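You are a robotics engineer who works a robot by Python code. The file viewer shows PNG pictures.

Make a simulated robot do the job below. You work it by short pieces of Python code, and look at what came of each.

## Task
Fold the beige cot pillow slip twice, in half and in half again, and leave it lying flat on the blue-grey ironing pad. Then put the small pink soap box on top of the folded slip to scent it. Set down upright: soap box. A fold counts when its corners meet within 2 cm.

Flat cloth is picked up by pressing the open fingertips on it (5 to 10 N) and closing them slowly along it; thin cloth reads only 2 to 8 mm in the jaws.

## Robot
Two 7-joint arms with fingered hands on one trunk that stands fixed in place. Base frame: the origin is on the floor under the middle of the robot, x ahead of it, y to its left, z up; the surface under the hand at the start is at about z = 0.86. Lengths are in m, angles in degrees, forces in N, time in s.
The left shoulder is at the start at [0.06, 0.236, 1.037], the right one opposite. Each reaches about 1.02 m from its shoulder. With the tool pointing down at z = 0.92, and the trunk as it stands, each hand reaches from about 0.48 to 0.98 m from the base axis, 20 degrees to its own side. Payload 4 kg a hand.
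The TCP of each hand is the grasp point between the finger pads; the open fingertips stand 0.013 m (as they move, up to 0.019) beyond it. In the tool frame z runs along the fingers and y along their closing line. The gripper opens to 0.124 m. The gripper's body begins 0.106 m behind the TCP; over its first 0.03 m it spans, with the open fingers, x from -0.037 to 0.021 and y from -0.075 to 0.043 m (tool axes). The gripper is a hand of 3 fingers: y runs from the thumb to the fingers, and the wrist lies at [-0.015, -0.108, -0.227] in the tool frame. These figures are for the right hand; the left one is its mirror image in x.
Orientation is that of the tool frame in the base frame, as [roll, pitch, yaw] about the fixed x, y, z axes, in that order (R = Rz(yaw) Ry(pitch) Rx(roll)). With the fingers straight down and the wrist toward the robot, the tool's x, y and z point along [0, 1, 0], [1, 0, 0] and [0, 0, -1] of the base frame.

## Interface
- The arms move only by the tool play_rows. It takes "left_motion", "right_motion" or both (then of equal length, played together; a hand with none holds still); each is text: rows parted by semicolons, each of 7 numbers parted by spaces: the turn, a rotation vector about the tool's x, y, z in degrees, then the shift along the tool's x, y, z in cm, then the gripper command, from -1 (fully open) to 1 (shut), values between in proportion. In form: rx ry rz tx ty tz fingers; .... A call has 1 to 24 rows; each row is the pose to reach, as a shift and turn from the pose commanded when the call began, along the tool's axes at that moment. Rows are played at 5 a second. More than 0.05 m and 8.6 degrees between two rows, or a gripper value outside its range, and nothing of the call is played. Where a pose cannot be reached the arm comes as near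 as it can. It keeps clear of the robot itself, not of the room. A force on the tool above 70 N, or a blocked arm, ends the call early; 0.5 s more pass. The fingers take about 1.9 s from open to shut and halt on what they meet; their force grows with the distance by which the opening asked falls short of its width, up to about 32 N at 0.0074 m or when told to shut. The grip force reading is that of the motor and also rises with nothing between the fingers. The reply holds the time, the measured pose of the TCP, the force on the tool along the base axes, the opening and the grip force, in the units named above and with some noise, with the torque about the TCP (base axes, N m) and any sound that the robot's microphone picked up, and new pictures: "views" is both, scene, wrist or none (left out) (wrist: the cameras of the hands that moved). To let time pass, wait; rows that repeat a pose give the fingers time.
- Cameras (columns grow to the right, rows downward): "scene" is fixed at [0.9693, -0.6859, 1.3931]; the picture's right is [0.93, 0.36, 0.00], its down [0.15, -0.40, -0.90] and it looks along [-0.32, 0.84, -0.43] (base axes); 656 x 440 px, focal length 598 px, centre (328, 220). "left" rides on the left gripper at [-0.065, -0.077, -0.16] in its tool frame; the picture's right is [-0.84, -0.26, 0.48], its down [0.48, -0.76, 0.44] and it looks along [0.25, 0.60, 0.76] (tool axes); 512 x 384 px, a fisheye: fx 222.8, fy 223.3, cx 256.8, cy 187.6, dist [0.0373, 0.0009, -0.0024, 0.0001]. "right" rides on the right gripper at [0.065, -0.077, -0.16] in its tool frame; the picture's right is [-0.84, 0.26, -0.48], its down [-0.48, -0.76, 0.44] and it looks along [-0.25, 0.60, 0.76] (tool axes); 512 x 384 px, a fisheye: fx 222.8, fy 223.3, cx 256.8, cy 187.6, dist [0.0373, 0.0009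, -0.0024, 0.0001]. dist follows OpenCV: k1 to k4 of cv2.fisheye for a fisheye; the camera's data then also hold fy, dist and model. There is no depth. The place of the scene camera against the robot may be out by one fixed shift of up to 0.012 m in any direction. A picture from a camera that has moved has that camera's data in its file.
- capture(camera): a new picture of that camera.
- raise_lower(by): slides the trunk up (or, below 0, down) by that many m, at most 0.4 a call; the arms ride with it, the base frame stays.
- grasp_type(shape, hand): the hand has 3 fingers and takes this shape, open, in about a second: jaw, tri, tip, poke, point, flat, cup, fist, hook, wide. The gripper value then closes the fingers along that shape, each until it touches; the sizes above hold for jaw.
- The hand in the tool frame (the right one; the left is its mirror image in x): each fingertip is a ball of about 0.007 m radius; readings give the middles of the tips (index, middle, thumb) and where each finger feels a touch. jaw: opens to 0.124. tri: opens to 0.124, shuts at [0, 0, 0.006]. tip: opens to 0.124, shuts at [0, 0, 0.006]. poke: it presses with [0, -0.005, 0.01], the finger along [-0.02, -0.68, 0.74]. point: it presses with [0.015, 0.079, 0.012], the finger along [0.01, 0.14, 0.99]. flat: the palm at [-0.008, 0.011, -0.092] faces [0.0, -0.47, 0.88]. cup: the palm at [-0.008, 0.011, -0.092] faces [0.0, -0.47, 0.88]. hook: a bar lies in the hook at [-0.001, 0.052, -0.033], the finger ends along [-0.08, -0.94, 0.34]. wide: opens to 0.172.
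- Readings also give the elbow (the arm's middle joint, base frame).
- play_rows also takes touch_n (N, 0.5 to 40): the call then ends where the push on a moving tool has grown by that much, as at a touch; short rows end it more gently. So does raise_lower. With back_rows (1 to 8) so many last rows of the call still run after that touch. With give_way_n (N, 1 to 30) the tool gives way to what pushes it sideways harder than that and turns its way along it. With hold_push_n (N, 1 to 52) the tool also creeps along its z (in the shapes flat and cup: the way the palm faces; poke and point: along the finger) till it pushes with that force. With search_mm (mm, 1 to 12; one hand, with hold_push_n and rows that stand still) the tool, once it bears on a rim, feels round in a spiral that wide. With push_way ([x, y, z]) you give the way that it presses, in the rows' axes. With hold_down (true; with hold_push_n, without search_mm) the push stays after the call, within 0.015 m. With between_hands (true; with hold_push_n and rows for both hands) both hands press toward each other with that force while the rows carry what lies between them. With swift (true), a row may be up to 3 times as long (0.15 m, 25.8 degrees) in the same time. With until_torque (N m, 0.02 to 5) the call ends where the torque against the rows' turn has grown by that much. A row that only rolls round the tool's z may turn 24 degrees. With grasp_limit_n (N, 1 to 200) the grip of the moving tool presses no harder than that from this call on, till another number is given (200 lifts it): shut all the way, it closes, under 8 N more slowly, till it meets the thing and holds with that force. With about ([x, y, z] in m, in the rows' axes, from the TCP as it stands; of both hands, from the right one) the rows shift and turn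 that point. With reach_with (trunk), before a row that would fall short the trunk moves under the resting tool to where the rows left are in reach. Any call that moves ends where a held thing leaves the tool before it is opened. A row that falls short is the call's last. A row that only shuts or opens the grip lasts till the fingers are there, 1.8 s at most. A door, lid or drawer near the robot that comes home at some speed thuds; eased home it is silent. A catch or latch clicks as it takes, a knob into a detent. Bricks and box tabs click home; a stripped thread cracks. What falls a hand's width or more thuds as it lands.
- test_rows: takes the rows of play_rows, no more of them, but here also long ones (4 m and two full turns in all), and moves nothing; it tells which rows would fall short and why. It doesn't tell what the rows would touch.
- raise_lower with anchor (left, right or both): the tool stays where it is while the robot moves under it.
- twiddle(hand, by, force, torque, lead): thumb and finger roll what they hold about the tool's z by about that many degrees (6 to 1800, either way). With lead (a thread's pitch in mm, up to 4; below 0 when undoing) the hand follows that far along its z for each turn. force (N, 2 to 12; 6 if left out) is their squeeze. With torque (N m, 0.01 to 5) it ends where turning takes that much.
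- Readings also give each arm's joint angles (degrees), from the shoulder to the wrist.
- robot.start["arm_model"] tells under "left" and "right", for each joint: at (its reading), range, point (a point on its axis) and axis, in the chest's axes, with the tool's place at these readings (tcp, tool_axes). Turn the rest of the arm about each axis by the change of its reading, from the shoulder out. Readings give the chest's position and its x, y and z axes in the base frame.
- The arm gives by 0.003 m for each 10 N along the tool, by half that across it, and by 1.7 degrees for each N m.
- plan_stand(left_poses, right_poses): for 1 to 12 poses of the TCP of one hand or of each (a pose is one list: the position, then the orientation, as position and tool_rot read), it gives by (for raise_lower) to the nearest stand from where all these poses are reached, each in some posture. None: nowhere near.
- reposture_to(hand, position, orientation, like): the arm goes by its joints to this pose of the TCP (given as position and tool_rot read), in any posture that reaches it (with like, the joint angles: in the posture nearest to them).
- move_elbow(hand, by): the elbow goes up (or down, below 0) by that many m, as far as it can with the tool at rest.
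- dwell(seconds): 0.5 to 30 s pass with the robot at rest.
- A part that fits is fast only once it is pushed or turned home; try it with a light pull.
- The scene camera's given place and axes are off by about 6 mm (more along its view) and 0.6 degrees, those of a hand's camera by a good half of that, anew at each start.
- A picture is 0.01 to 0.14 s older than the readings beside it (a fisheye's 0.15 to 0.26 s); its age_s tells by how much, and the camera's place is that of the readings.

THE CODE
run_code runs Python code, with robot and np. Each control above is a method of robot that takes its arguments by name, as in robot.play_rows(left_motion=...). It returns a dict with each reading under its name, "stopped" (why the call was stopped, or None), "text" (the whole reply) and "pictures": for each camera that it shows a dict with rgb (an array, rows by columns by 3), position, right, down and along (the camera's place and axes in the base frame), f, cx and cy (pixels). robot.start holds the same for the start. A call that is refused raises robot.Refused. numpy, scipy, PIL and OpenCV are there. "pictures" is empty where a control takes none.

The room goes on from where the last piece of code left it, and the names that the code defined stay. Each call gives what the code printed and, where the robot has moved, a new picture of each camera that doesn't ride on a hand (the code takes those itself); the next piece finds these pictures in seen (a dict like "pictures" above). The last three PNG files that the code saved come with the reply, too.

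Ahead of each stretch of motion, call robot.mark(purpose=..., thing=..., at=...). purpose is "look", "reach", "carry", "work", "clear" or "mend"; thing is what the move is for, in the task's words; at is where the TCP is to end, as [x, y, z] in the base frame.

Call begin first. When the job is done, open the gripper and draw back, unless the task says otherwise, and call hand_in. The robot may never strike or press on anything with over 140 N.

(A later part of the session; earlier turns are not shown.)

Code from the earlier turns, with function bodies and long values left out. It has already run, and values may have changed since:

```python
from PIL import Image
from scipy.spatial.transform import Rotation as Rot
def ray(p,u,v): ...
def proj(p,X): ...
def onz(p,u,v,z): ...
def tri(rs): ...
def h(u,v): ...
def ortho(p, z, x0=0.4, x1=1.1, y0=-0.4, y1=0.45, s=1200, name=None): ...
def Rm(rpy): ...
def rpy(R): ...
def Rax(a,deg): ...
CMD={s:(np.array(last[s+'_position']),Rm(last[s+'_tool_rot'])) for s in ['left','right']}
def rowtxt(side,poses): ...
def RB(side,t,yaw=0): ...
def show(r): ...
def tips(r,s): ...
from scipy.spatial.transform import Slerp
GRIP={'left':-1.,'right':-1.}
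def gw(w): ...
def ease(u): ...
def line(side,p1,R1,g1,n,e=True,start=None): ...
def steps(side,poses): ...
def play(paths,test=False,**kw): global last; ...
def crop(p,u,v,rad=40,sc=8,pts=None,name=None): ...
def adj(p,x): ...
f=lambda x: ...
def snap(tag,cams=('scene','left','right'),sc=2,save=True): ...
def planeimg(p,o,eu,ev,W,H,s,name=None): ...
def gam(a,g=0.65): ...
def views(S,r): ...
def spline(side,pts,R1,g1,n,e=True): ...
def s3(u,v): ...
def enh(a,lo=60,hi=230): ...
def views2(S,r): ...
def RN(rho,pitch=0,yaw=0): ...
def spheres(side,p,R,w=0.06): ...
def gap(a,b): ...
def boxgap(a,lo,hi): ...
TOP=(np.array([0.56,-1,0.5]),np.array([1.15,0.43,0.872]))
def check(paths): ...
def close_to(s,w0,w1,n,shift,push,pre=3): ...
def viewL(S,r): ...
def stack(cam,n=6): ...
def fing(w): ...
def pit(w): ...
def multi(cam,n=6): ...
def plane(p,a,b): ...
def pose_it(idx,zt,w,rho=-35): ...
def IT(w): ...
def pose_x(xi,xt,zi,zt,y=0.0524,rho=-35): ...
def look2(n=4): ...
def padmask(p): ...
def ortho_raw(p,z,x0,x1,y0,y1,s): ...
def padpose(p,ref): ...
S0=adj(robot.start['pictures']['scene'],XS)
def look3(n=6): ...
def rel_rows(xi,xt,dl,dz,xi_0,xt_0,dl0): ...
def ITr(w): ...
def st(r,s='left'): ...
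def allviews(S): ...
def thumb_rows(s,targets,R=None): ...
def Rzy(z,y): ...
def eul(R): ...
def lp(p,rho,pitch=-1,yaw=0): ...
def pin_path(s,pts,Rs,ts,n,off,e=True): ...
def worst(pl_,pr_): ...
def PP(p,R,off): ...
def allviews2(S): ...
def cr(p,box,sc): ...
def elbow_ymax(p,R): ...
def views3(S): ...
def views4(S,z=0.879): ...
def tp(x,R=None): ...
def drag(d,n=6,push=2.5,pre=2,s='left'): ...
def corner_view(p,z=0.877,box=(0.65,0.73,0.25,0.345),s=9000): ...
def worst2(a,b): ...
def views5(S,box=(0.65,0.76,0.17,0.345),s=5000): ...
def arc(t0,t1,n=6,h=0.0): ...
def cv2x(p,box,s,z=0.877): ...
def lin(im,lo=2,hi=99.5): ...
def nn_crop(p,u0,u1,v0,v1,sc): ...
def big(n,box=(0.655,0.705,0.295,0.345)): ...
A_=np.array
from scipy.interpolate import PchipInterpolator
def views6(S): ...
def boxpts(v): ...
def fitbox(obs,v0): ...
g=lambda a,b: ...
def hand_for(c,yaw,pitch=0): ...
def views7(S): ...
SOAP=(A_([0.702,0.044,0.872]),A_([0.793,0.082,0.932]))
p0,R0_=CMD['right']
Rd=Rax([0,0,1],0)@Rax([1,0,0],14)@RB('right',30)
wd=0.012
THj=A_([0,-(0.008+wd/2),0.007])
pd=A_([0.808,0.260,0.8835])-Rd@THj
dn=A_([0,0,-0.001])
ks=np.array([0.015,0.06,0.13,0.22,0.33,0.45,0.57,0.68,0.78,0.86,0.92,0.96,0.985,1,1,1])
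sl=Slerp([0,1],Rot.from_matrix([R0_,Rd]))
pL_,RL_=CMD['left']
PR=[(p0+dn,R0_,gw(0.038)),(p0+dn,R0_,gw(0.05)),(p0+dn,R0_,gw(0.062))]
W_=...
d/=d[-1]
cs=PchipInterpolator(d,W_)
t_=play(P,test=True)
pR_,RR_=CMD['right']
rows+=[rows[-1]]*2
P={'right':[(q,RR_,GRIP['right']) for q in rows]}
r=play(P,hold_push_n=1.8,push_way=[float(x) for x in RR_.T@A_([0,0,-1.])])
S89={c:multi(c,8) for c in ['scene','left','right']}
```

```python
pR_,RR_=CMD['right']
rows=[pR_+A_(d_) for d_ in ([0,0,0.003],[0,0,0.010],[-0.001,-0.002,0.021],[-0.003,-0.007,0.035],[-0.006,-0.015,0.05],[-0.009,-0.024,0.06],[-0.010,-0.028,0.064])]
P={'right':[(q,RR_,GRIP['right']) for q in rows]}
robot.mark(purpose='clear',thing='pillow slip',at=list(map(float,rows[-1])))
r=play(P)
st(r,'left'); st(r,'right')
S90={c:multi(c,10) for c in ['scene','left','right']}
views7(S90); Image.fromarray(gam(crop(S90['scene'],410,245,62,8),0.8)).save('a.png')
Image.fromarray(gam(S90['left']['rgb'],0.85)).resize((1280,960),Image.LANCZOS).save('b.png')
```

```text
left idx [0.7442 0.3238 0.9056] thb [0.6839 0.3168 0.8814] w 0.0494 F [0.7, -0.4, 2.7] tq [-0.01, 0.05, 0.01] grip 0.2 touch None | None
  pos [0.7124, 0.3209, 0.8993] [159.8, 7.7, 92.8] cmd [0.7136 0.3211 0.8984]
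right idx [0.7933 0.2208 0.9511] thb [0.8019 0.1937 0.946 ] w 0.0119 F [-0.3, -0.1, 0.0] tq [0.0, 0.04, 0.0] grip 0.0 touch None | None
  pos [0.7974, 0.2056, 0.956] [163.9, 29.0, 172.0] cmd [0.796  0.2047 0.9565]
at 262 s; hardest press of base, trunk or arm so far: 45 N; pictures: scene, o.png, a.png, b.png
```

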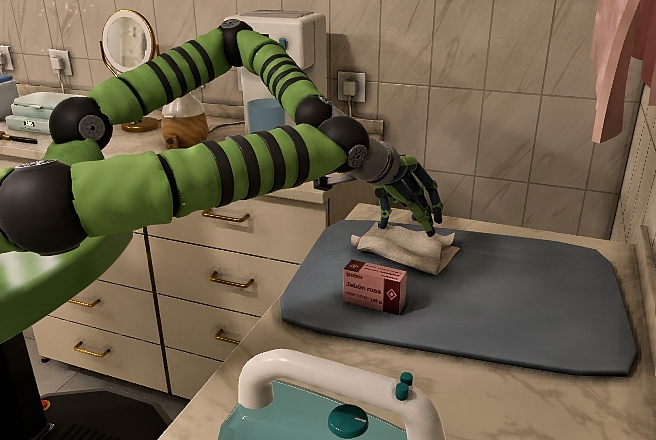

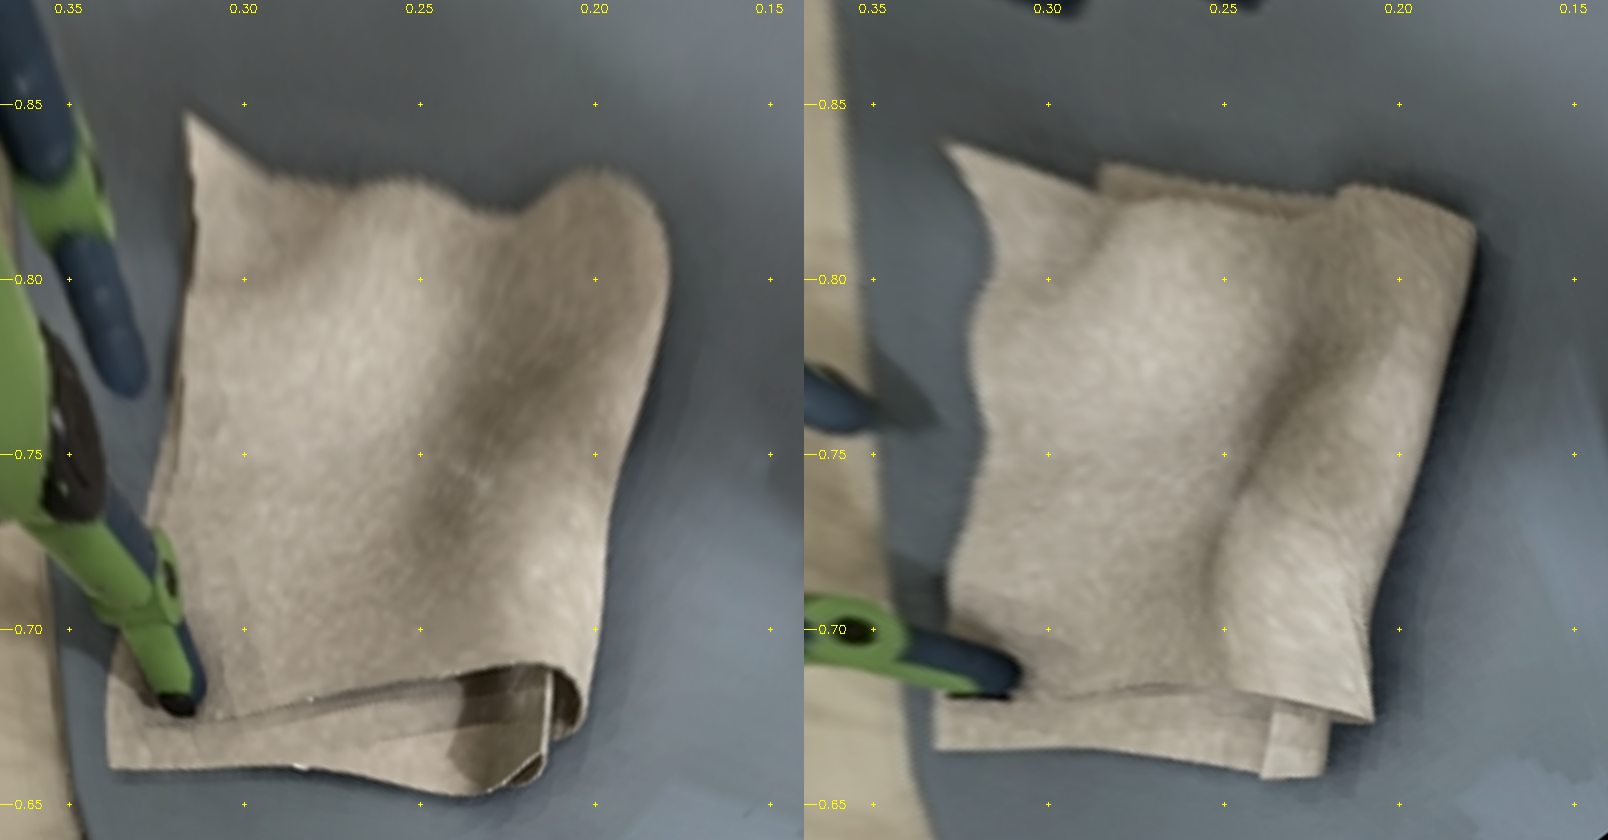

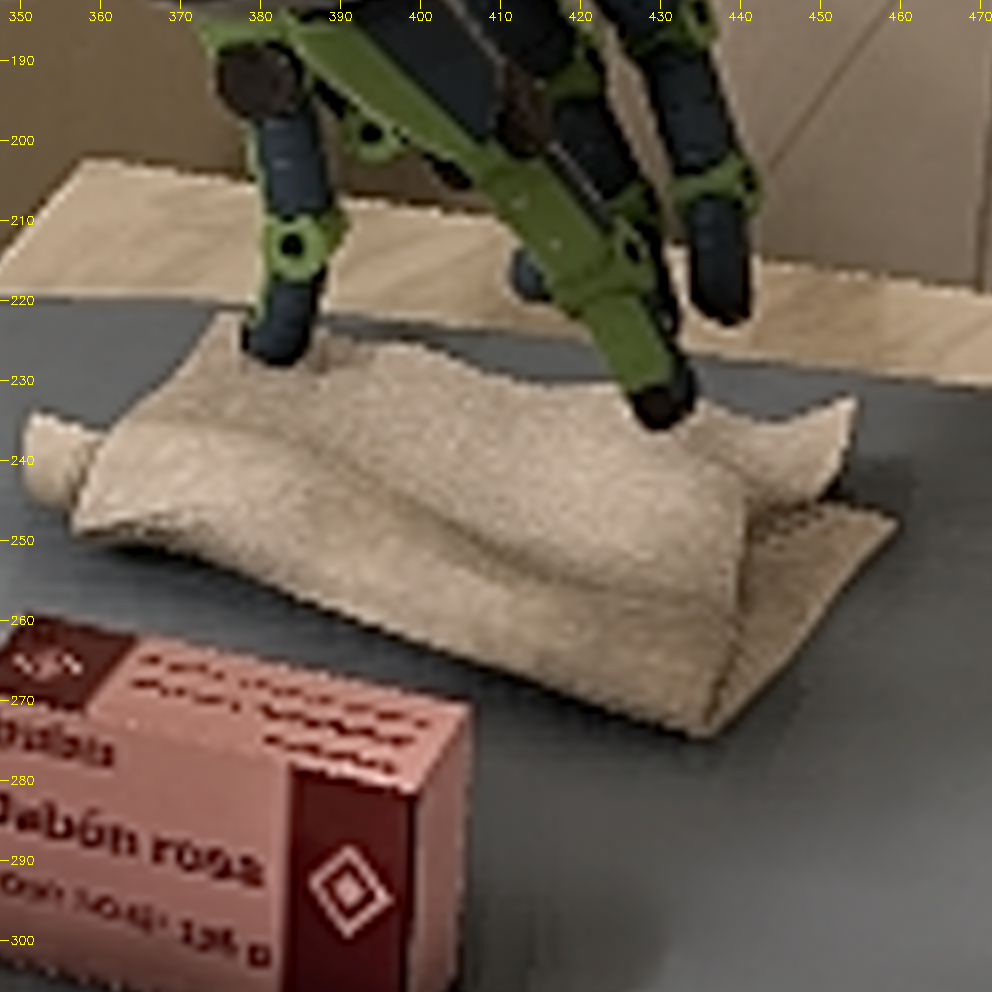

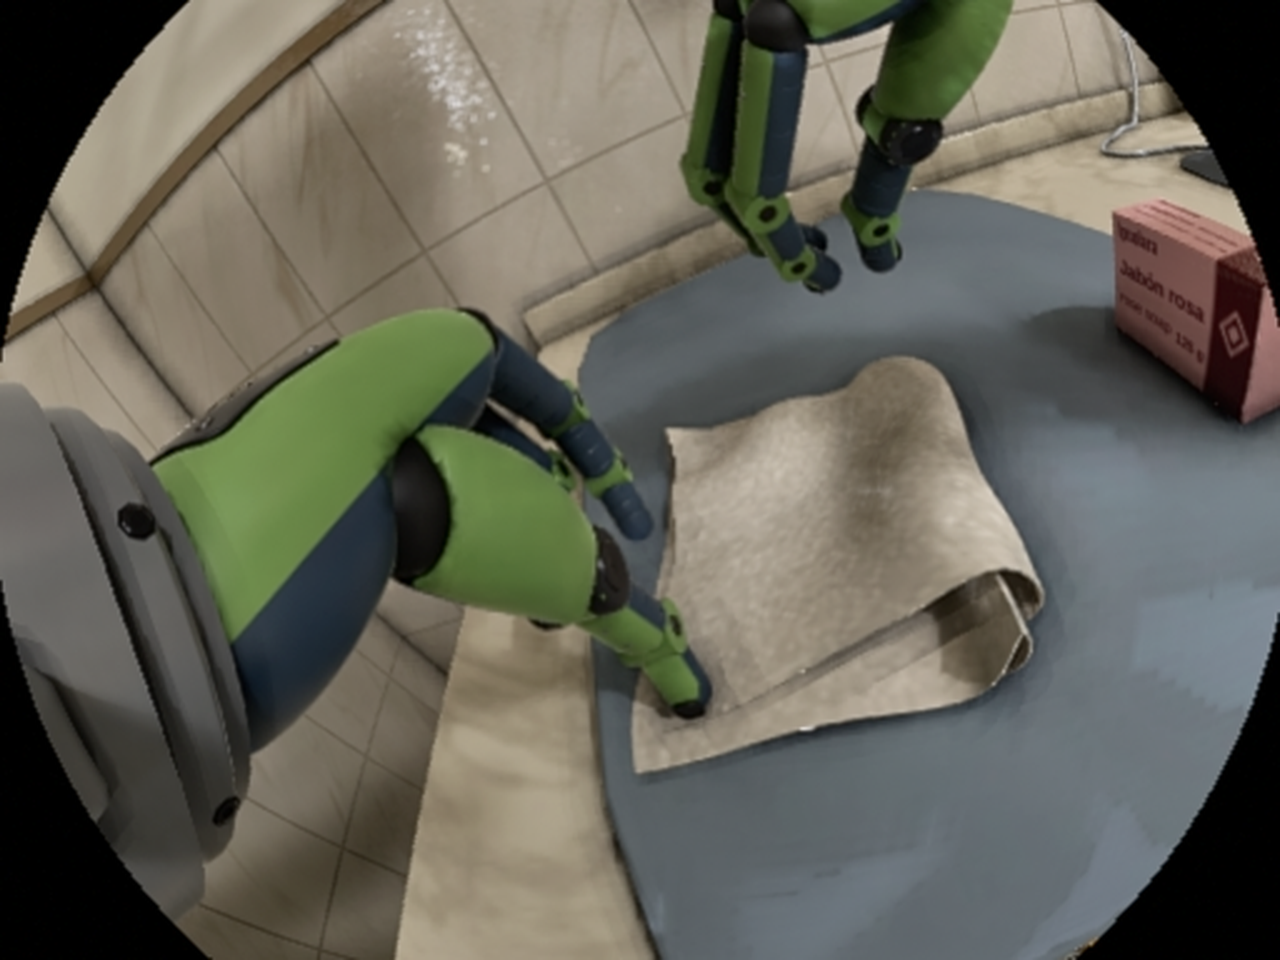

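```python
Sc=multi('scene',16); Rr_=multi('right',12); Ll=S90['left']
for nm,uv in (('D',(459.8,247.3)),('e1',(454,254.5)),('e2',(448.5,262)),('e3',(442,269.5)),('K',(435.5,275))): print(nm,onz(Sc,*uv,0.875).round(4))
Cc,e=tri([ray(Sc,454.6,232),ray(Ll,*g(667,429))]); print('C',Cc.round(4),e)
Rp2=Rax([1,0,0],30)@RB('right',28)
print('tips rel thumb',np.round([Rp2@(A_(t)-THj) for t in ([0.008,0.007+wd/2,0.005],[-0.009,0.007+wd/2,0.005])],4))
sL=spheres('left',A_(r['left_position']),Rm(r['left_tool_rot']),0.05)
seq=[]
for th in ([0.826,0.268,0.88],[0.829,0.297,0.88],[0.812,0.285,0.882],[0.806,0.24,0.882]):
    q=A_(th)-Rp2@THj; s_=spheres('right',q,Rp2,wd); seq.append((q,Rp2,gw(wd)))
    print(th,round(gap(sL,s_),3),round(boxgap(s_,*SOAP),3),round(boxgap(s_[:9]+s_[11:],*TOP),3))
_=play({'right':seq},test=True)
u,v_=proj(Rr_,[[0.825,0.27,0.877]])[0]
Image.fromarray(gam(crop(Rr_,u,v_,45,10,A_([[0.826,0.268,0.875],[0.836,0.289,0.875]])),0.8)).save('b.png')
Image.fromarray(gam(crop(Sc,445,252,30,14,A_([[0.826,0.268,0.875]])),0.8)).save('a.png')
```

```text
D [0.8365 0.2873 0.875 ]
e1 [0.8317 0.2569 0.875 ]
e2 [0.8279 0.227  0.875 ]
e3 [0.8227 0.1978 0.875 ]
K [0.8163 0.1762 0.875 ]
C [0.8216 0.3112 0.8925] [np.float64(0.0006955405108741206), np.float64(0.0006955405108742421)]
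tips rel thumb [[-0.008   0.0244  0.0118]
 [ 0.007   0.0204  0.0187]]
[0.826, 0.268, 0.88] 0.044 0.034 0.018
[0.829, 0.297, 0.88] 0.027 0.038 0.018
[0.812, 0.285, 0.882] 0.024 0.037 0.02
[0.806, 0.24, 0.882] 0.051 0.029 0.02
{'right': (np.float64(0.1003), np.float64(16.0))}
every row is in reach
right fingertips at the last pose, as now bent (base frame): [[0.798, 0.264, 0.893], [0.813, 0.26, 0.9], [0.807, 0.24, 0.881]]
at 262 s; hardest press of base, trunk or arm so far: 45 N; pictures: scene, b.png, a.png
```

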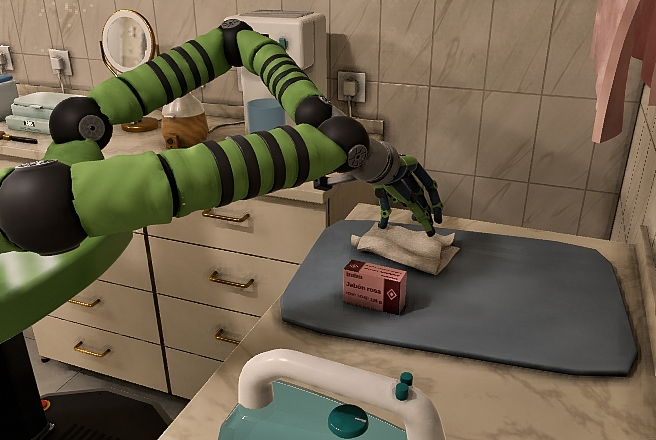

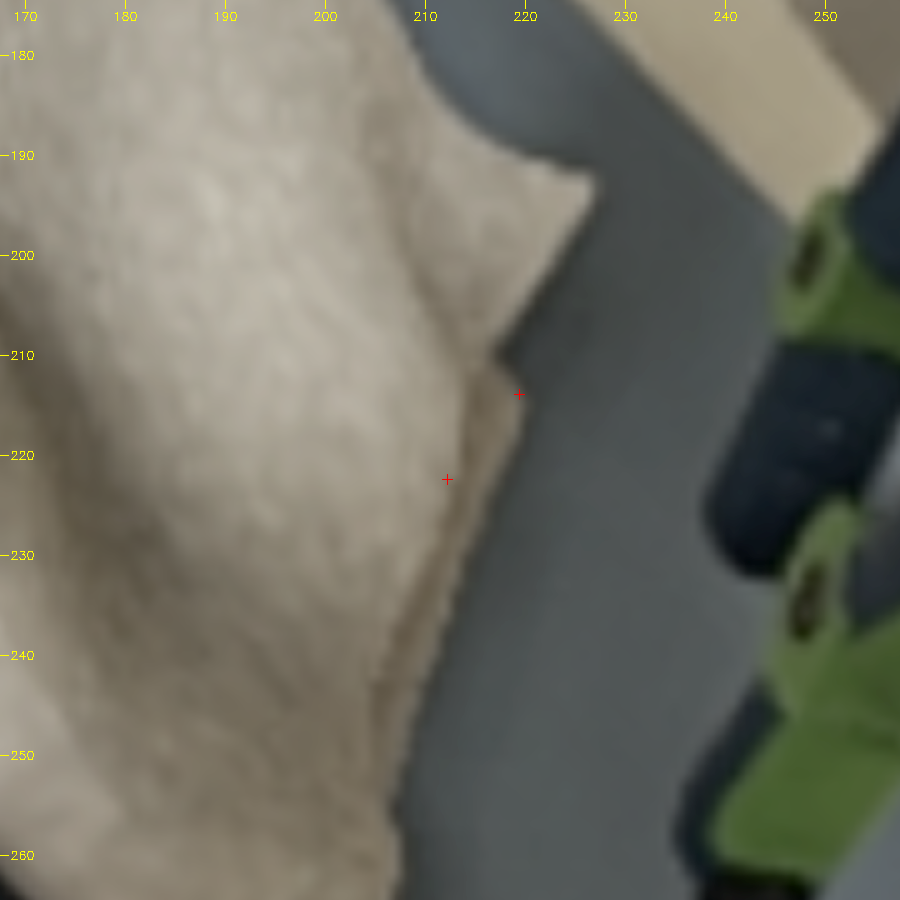

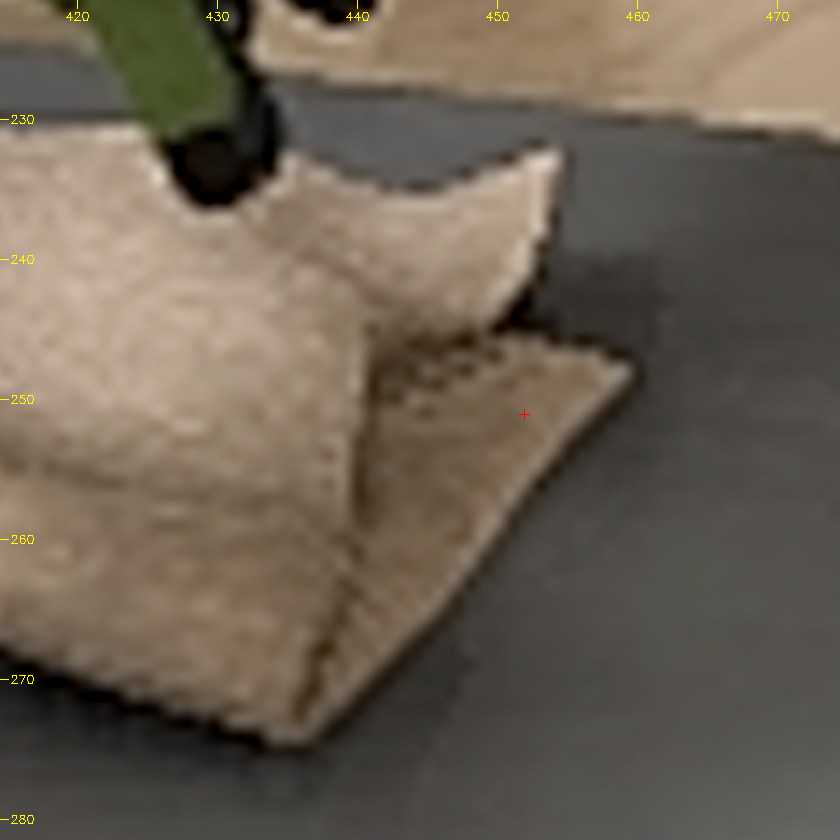

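```python
CMD['right']=(np.array(r['right_position']),Rm(r['right_tool_rot']))
t0=tips(r,'right')[2]
W_=np.array([t0,[0.820,0.243,0.935],[0.829,0.266,0.912],[0.828,0.268,0.893],[0.8258,0.268,0.8803]])
d=np.r_[0,np.cumsum(np.linalg.norm(np.diff(W_,axis=0),axis=1))]; d/=d[-1]
cs=PchipInterpolator(d,W_)
ks=np.array([0.04,0.16,0.34,0.53,0.70,0.83,0.92,0.97,0.995,1,1,1])
sl=Slerp([0,1],Rot.from_matrix([CMD['right'][1],Rp2]))
THj=A_(r['right_fingertips'][2]); print(THj)
THj=A_([0.0,-0.0143,0.0072])
PR=[]
for k in ks:
    Rk=sl(float(min(1,k/0.7))).as_matrix(); PR.append((cs(k)-Rk@THj,Rk,GRIP['right']))
P={'right':PR}
check(P); t_=play(P,test=True)
if 'every row is in reach' in t_['text']:
    robot.mark(purpose='reach',thing='pillow slip',at=list(map(float,PR[-1][0])))
    r=play(P)
    st(r,'left'); st(r,'right'); print(tips(r,'right').round(4))
    S91={c:multi(c,8) for c in ['scene','left','right']}
    def views8(S):
        a=ortho(S['left'],0.879,0.64,0.88,0.14,0.37,3500); b=ortho(S['right'],0.879,0.64,0.88,0.14,0.37,3500)
        Image.fromarray(gam(np.hstack([a,b]),0.8)).save('o.png')
        Image.fromarray(gam(crop(S['scene'],415,245,62,8,tips(r,'right')),0.8)).save('a.png')
        Image.fromarray(gam(S['left']['rgb'],0.85)).resize((1280,960),Image.LANCZOS).save('b.png')
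    views8(S91)
```

```text
[-0.0005 -0.014   0.0081]
hands [0.08  0.072 0.063 0.055 0.049 0.044 0.043 0.043 0.043 0.043 0.043 0.043]
right {'soap': np.float64(0.035), 'iron': np.float64(0.224), 'handle': np.float64(0.246)} top(body) 0.018
{'right': (np.float64(0.0207), np.float64(4.37))}
every row is in reach
right fingertips at the last pose, as now bent (base frame): [[0.817, 0.291, 0.892], [0.832, 0.287, 0.899], [0.825, 0.267, 0.88]]
left idx [0.7441 0.3239 0.9055] thb [0.6838 0.3169 0.8813] w 0.0488 F [1.1, -0.1, 2.4] tq [-0.02, 0.04, 0.0] grip 0.1 touch None | None
  pos [0.7123, 0.321, 0.8992] [159.8, 7.7, 92.8] cmd [0.7136 0.3211 0.8984]
right idx [0.8164 0.293  0.8928] thb [0.8254 0.2679 0.8809] w 0.0117 F [-1.1, 0.1, 1.9] tq [0.0, 0.01, -0.02] grip 0.0 touch [None, None, [0.003, -0.0222, 0.0122]] | None
  pos [0.8208, 0.2771, 0.8932] [146.8, 24.1, 164.9] cmd [0.8224 0.2772 0.893 ]
[[0.8164 0.293  0.8928]
 [0.8315 0.2888 0.9   ]
 [0.8254 0.2679 0.8809]]
at 265 s; hardest press of base, trunk or arm so far: 45 N; pictures: scene, o.png, a.png, b.png
```

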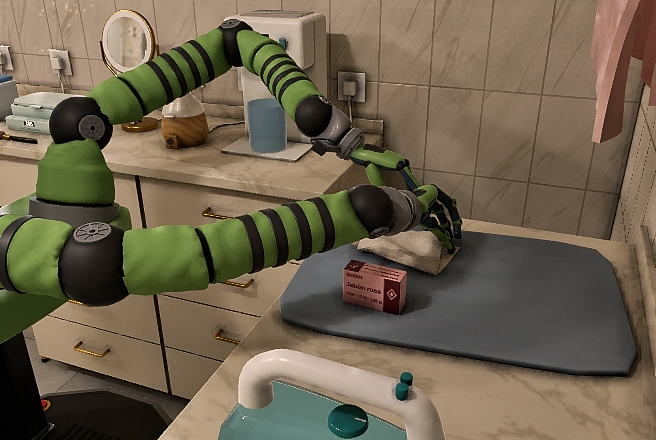

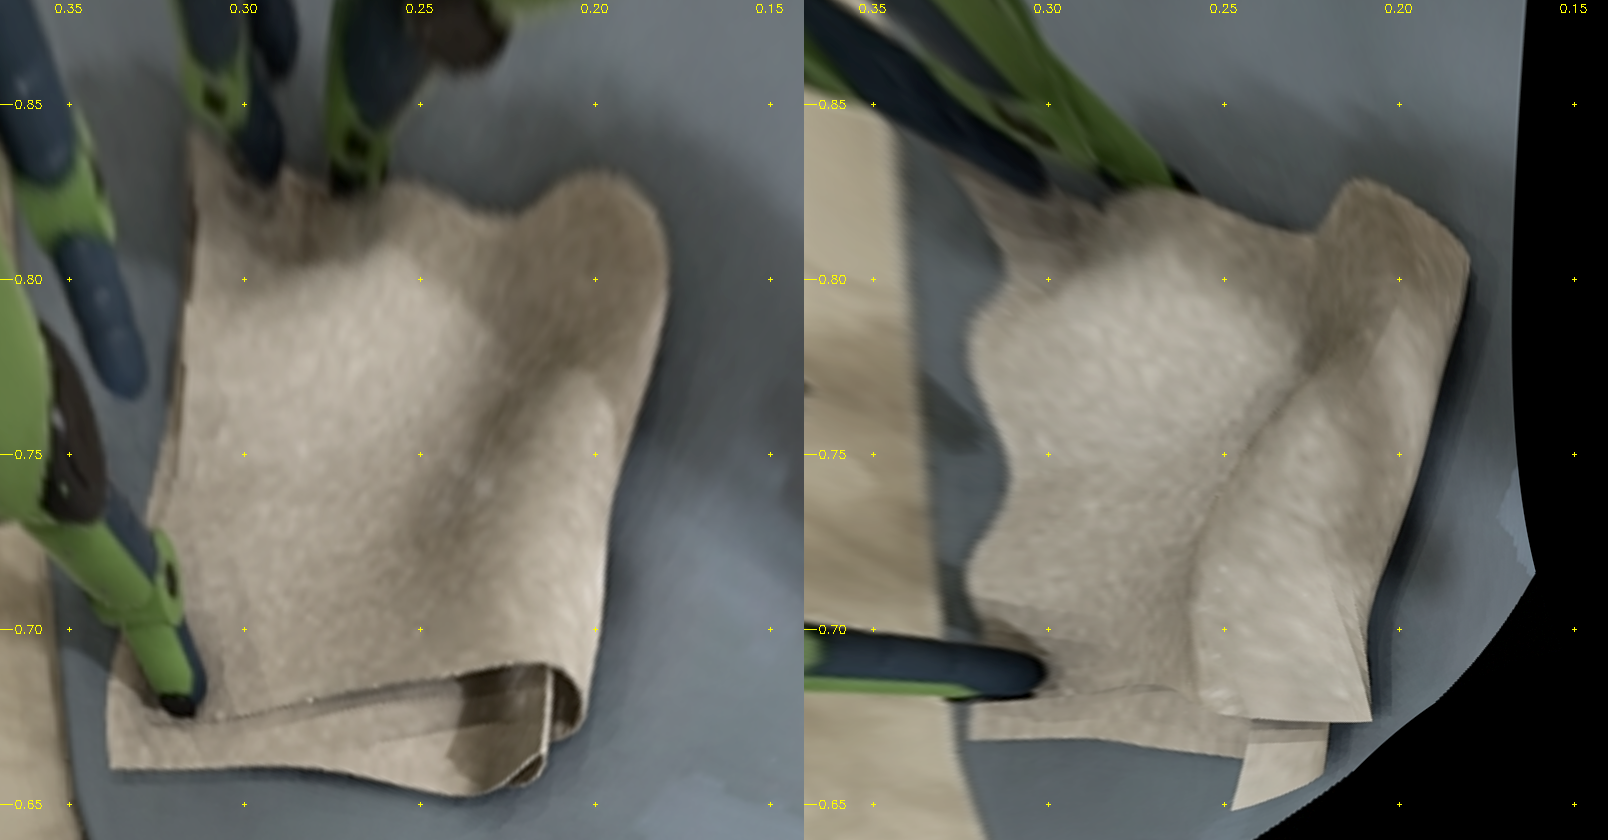

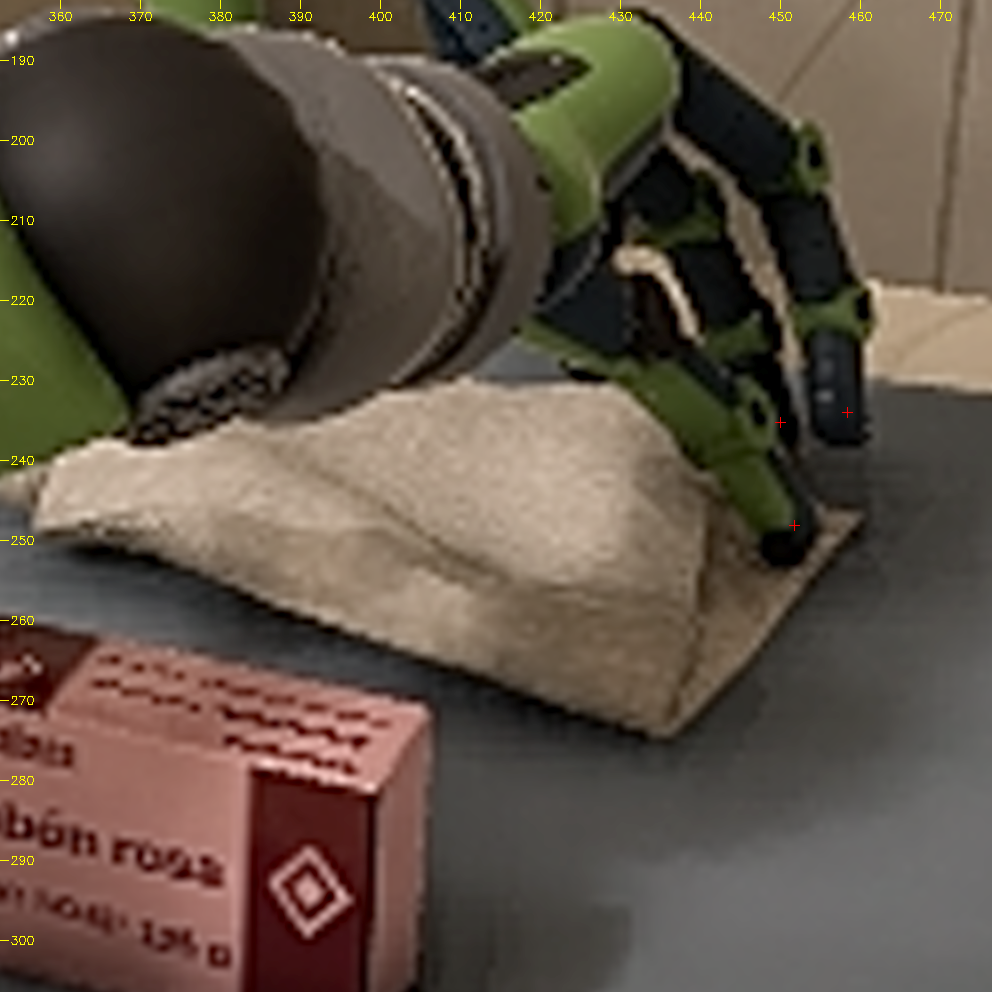

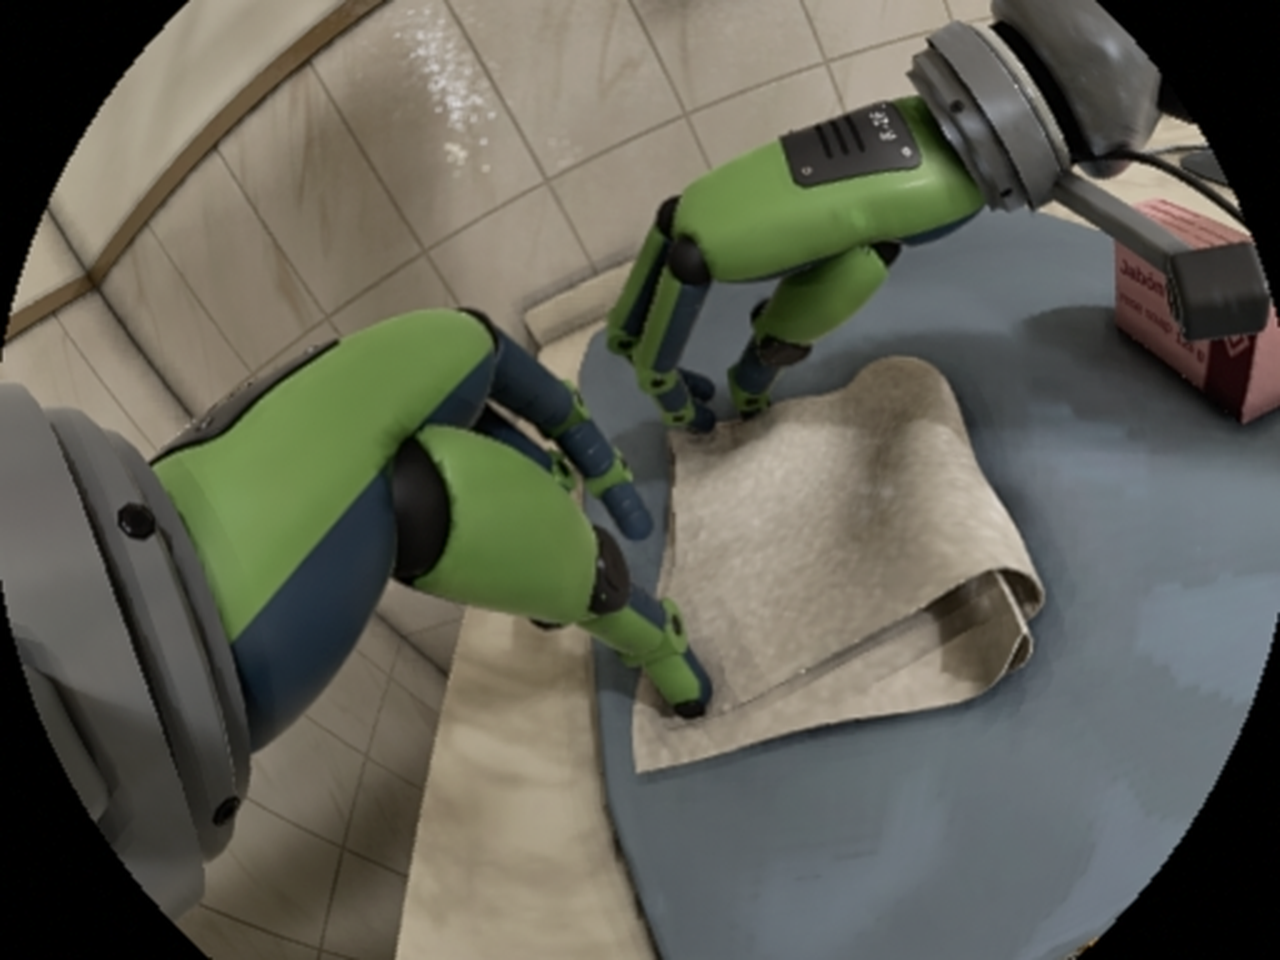

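```python
pR_,RR_=CMD['right']
rows=[pR_+np.array([0.003*k,0.028*k,0]) for k in ease(np.arange(1,12)/11)]
rows+=[rows[-1]]*2
P={'right':[(q,RR_,GRIP['right']) for q in rows]}
check(P); t_=play(P,test=True)
if 'every row is in reach' in t_['text']:
    robot.mark(purpose='work',thing='pillow slip',at=list(map(float,rows[-1])))
    r=play(P,hold_push_n=1.8,push_way=[float(x) for x in RR_.T@A_([0,0,-1.])])
    st(r,'left'); st(r,'right')
    S92={c:multi(c,8) for c in ['scene','left','right']}
    views8(S92); print(padpose(S92['scene'],S0))
```

```text
hands [0.043 0.042 0.04  0.039 0.038 0.036 0.033 0.031 0.029 0.027 0.027 0.027
 0.027]
right {'soap': np.float64(0.035), 'iron': np.float64(0.225), 'handle': np.float64(0.254)} top(body) 0.018
{'right': (np.float64(0.0034), 0)}
every row is in reach
right fingertips at the last pose, as now bent (base frame): [[0.82, 0.319, 0.892], [0.835, 0.315, 0.899], [0.829, 0.295, 0.88]]
left idx [0.7442 0.3241 0.9054] thb [0.6837 0.3171 0.8813] w 0.0487 F [0.0, 0.3, 1.3] tq [0.0, 0.04, -0.02] grip 0.1 touch None | None
  pos [0.7123, 0.3212, 0.8992] [159.9, 7.6, 92.8] cmd [0.7136 0.3211 0.8984]
right idx [0.82   0.3198 0.8938] thb [0.8279 0.2958 0.882 ] w 0.0112 F [1.1, -0.6, 1.3] tq [-0.01, 0.0, -0.01] grip 0.1 touch [None, None, [0.0028, -0.022, 0.0121]] | None
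  pos [0.8244, 0.3039, 0.8942] [146.8, 24.1, 164.9] cmd [0.8244 0.3039 0.8942]
[1.95 0.87 1.13]
at 268 s; hardest press of base, trunk or arm so far: 45 N; pictures: scene, o.png, a.png, b.png
```

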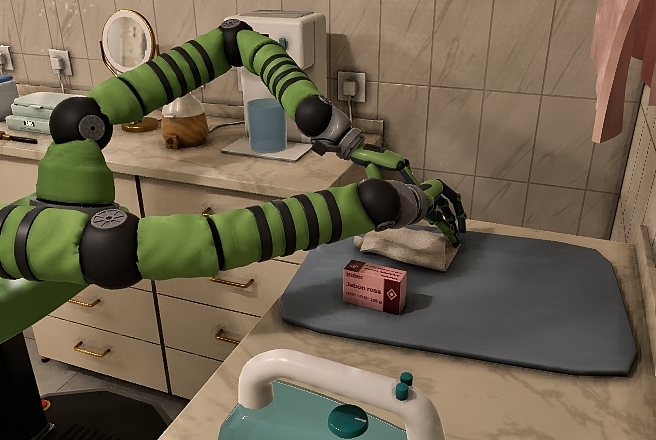

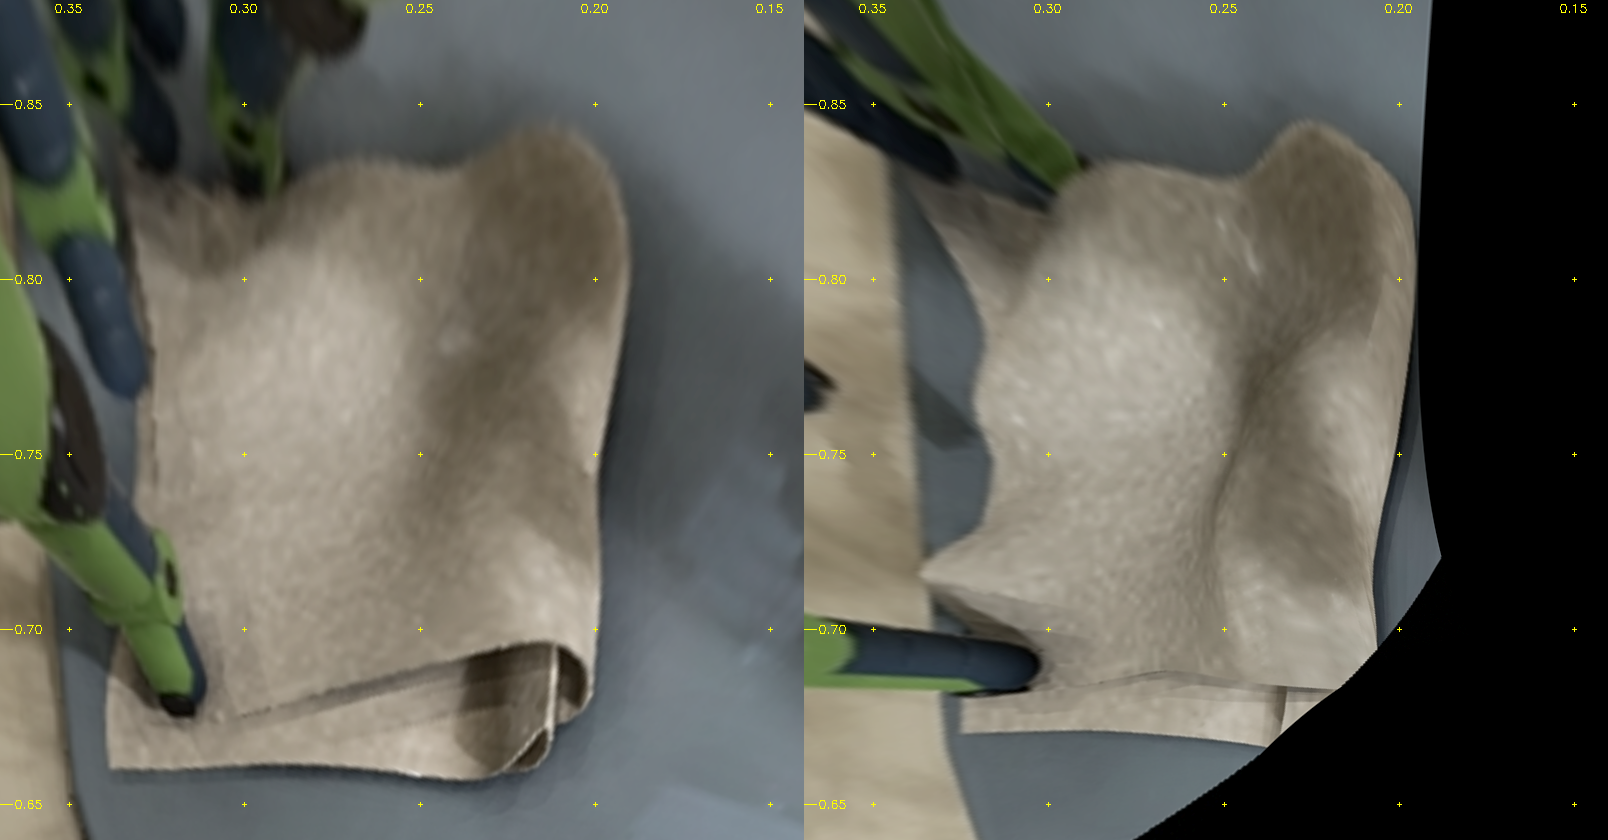

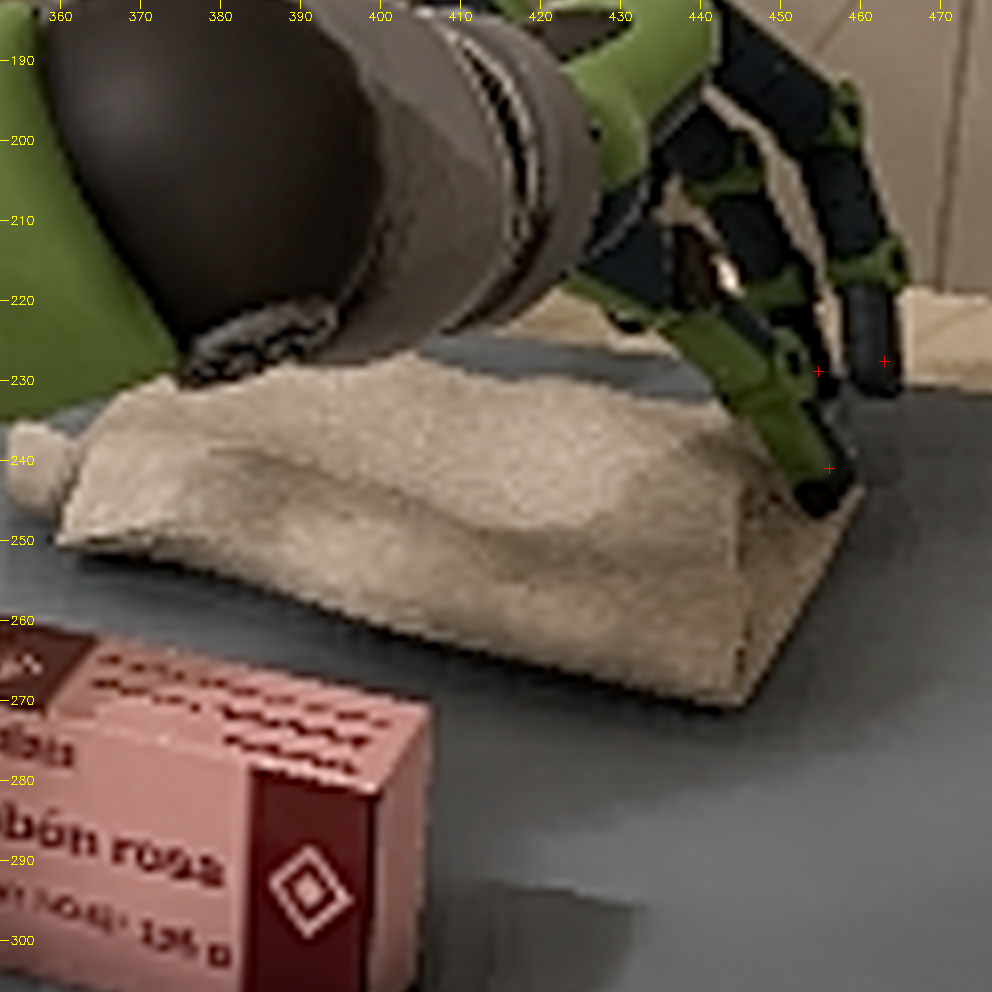

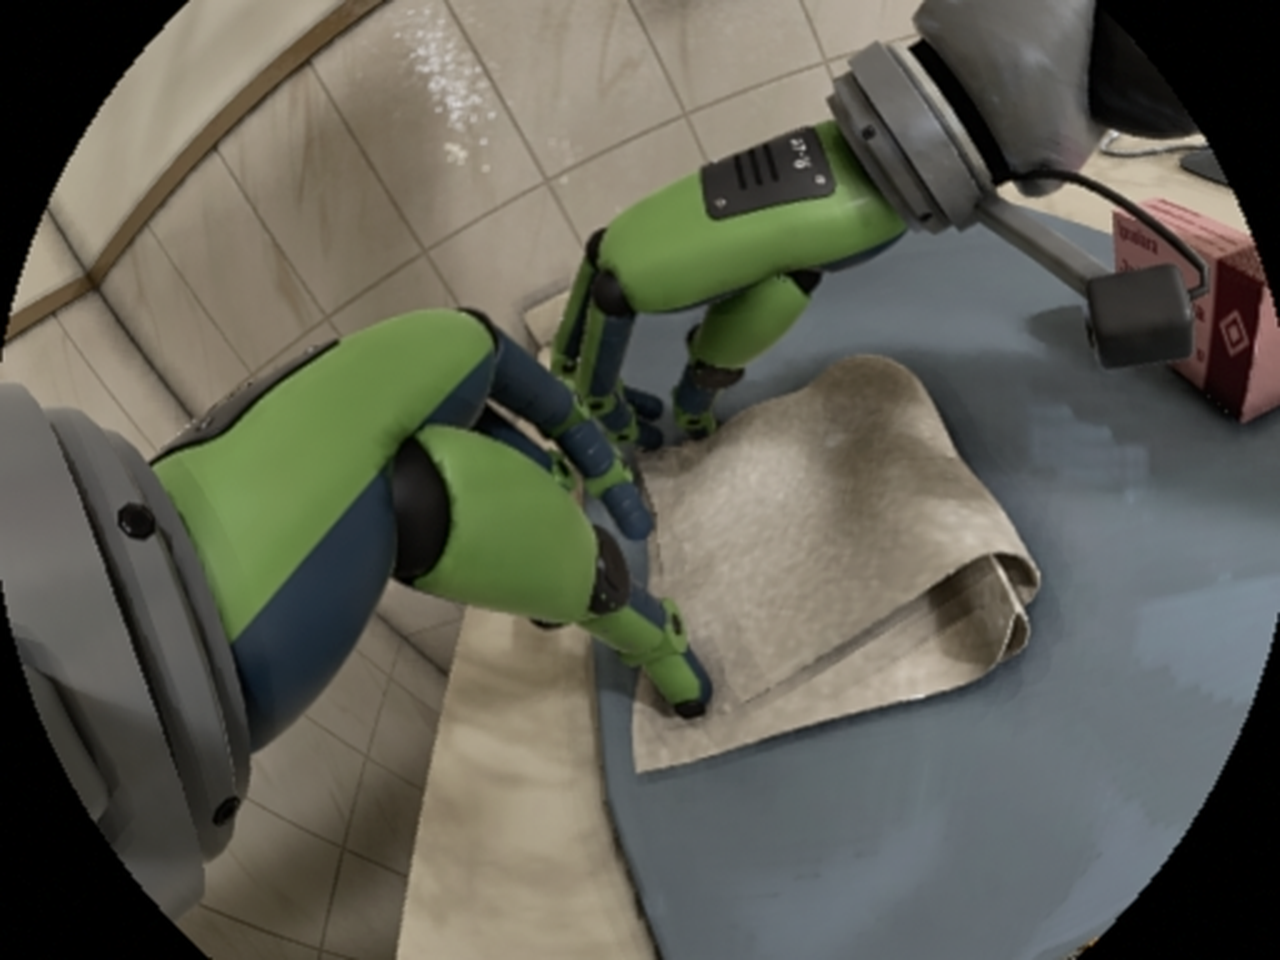

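```python
t0=tips(r,'right')[2]
Lw=[t0+[0.001,0,0.004],t0+[0.002,-0.003,0.014],[0.826,0.284,0.908],[0.816,0.273,0.911],[0.8095,0.268,0.904],[0.809,0.266,0.894],[0.809,0.265,0.887],[0.809,0.265,0.8845],[0.809,0.265,0.8845]]
P={'right':thumb_rows('right',Lw)}
check(P)
robot.mark(purpose='reach',thing='pillow slip',at=list(map(float,P['right'][-1][0])))
r=play(P)
st(r,'left'); st(r,'right')
S93={c:multi(c,6) for c in ['scene','left','right']}
views8(S93)
```

```text
hands [0.029 0.035 0.036 0.033 0.03  0.03  0.032 0.032 0.032]
right {'soap': np.float64(0.038), 'iron': np.float64(0.222), 'handle': np.float64(0.249)} top(body) 0.022
left idx [0.7443 0.3241 0.9054] thb [0.6839 0.317  0.8813] w 0.0491 F [1.0, 0.5, 2.1] tq [0.0, 0.01, -0.03] grip 0.0 touch None | None
  pos [0.7125, 0.3211, 0.8992] [159.9, 7.6, 92.9] cmd [0.7136 0.3211 0.8984]
right idx [0.801  0.2903 0.8954] thb [0.8085 0.2649 0.8833] w 0.0113 F [0.3, -0.1, 1.2] tq [0.01, -0.02, 0.0] grip 0.1 touch None | None
  pos [0.8054, 0.2744, 0.8958] [146.8, 24.1, 164.9] cmd [0.8055 0.2731 0.8967]
at 270 s; hardest press of base, trunk or arm so far: 45 N; pictures: scene, o.png, a.png, b.png
```

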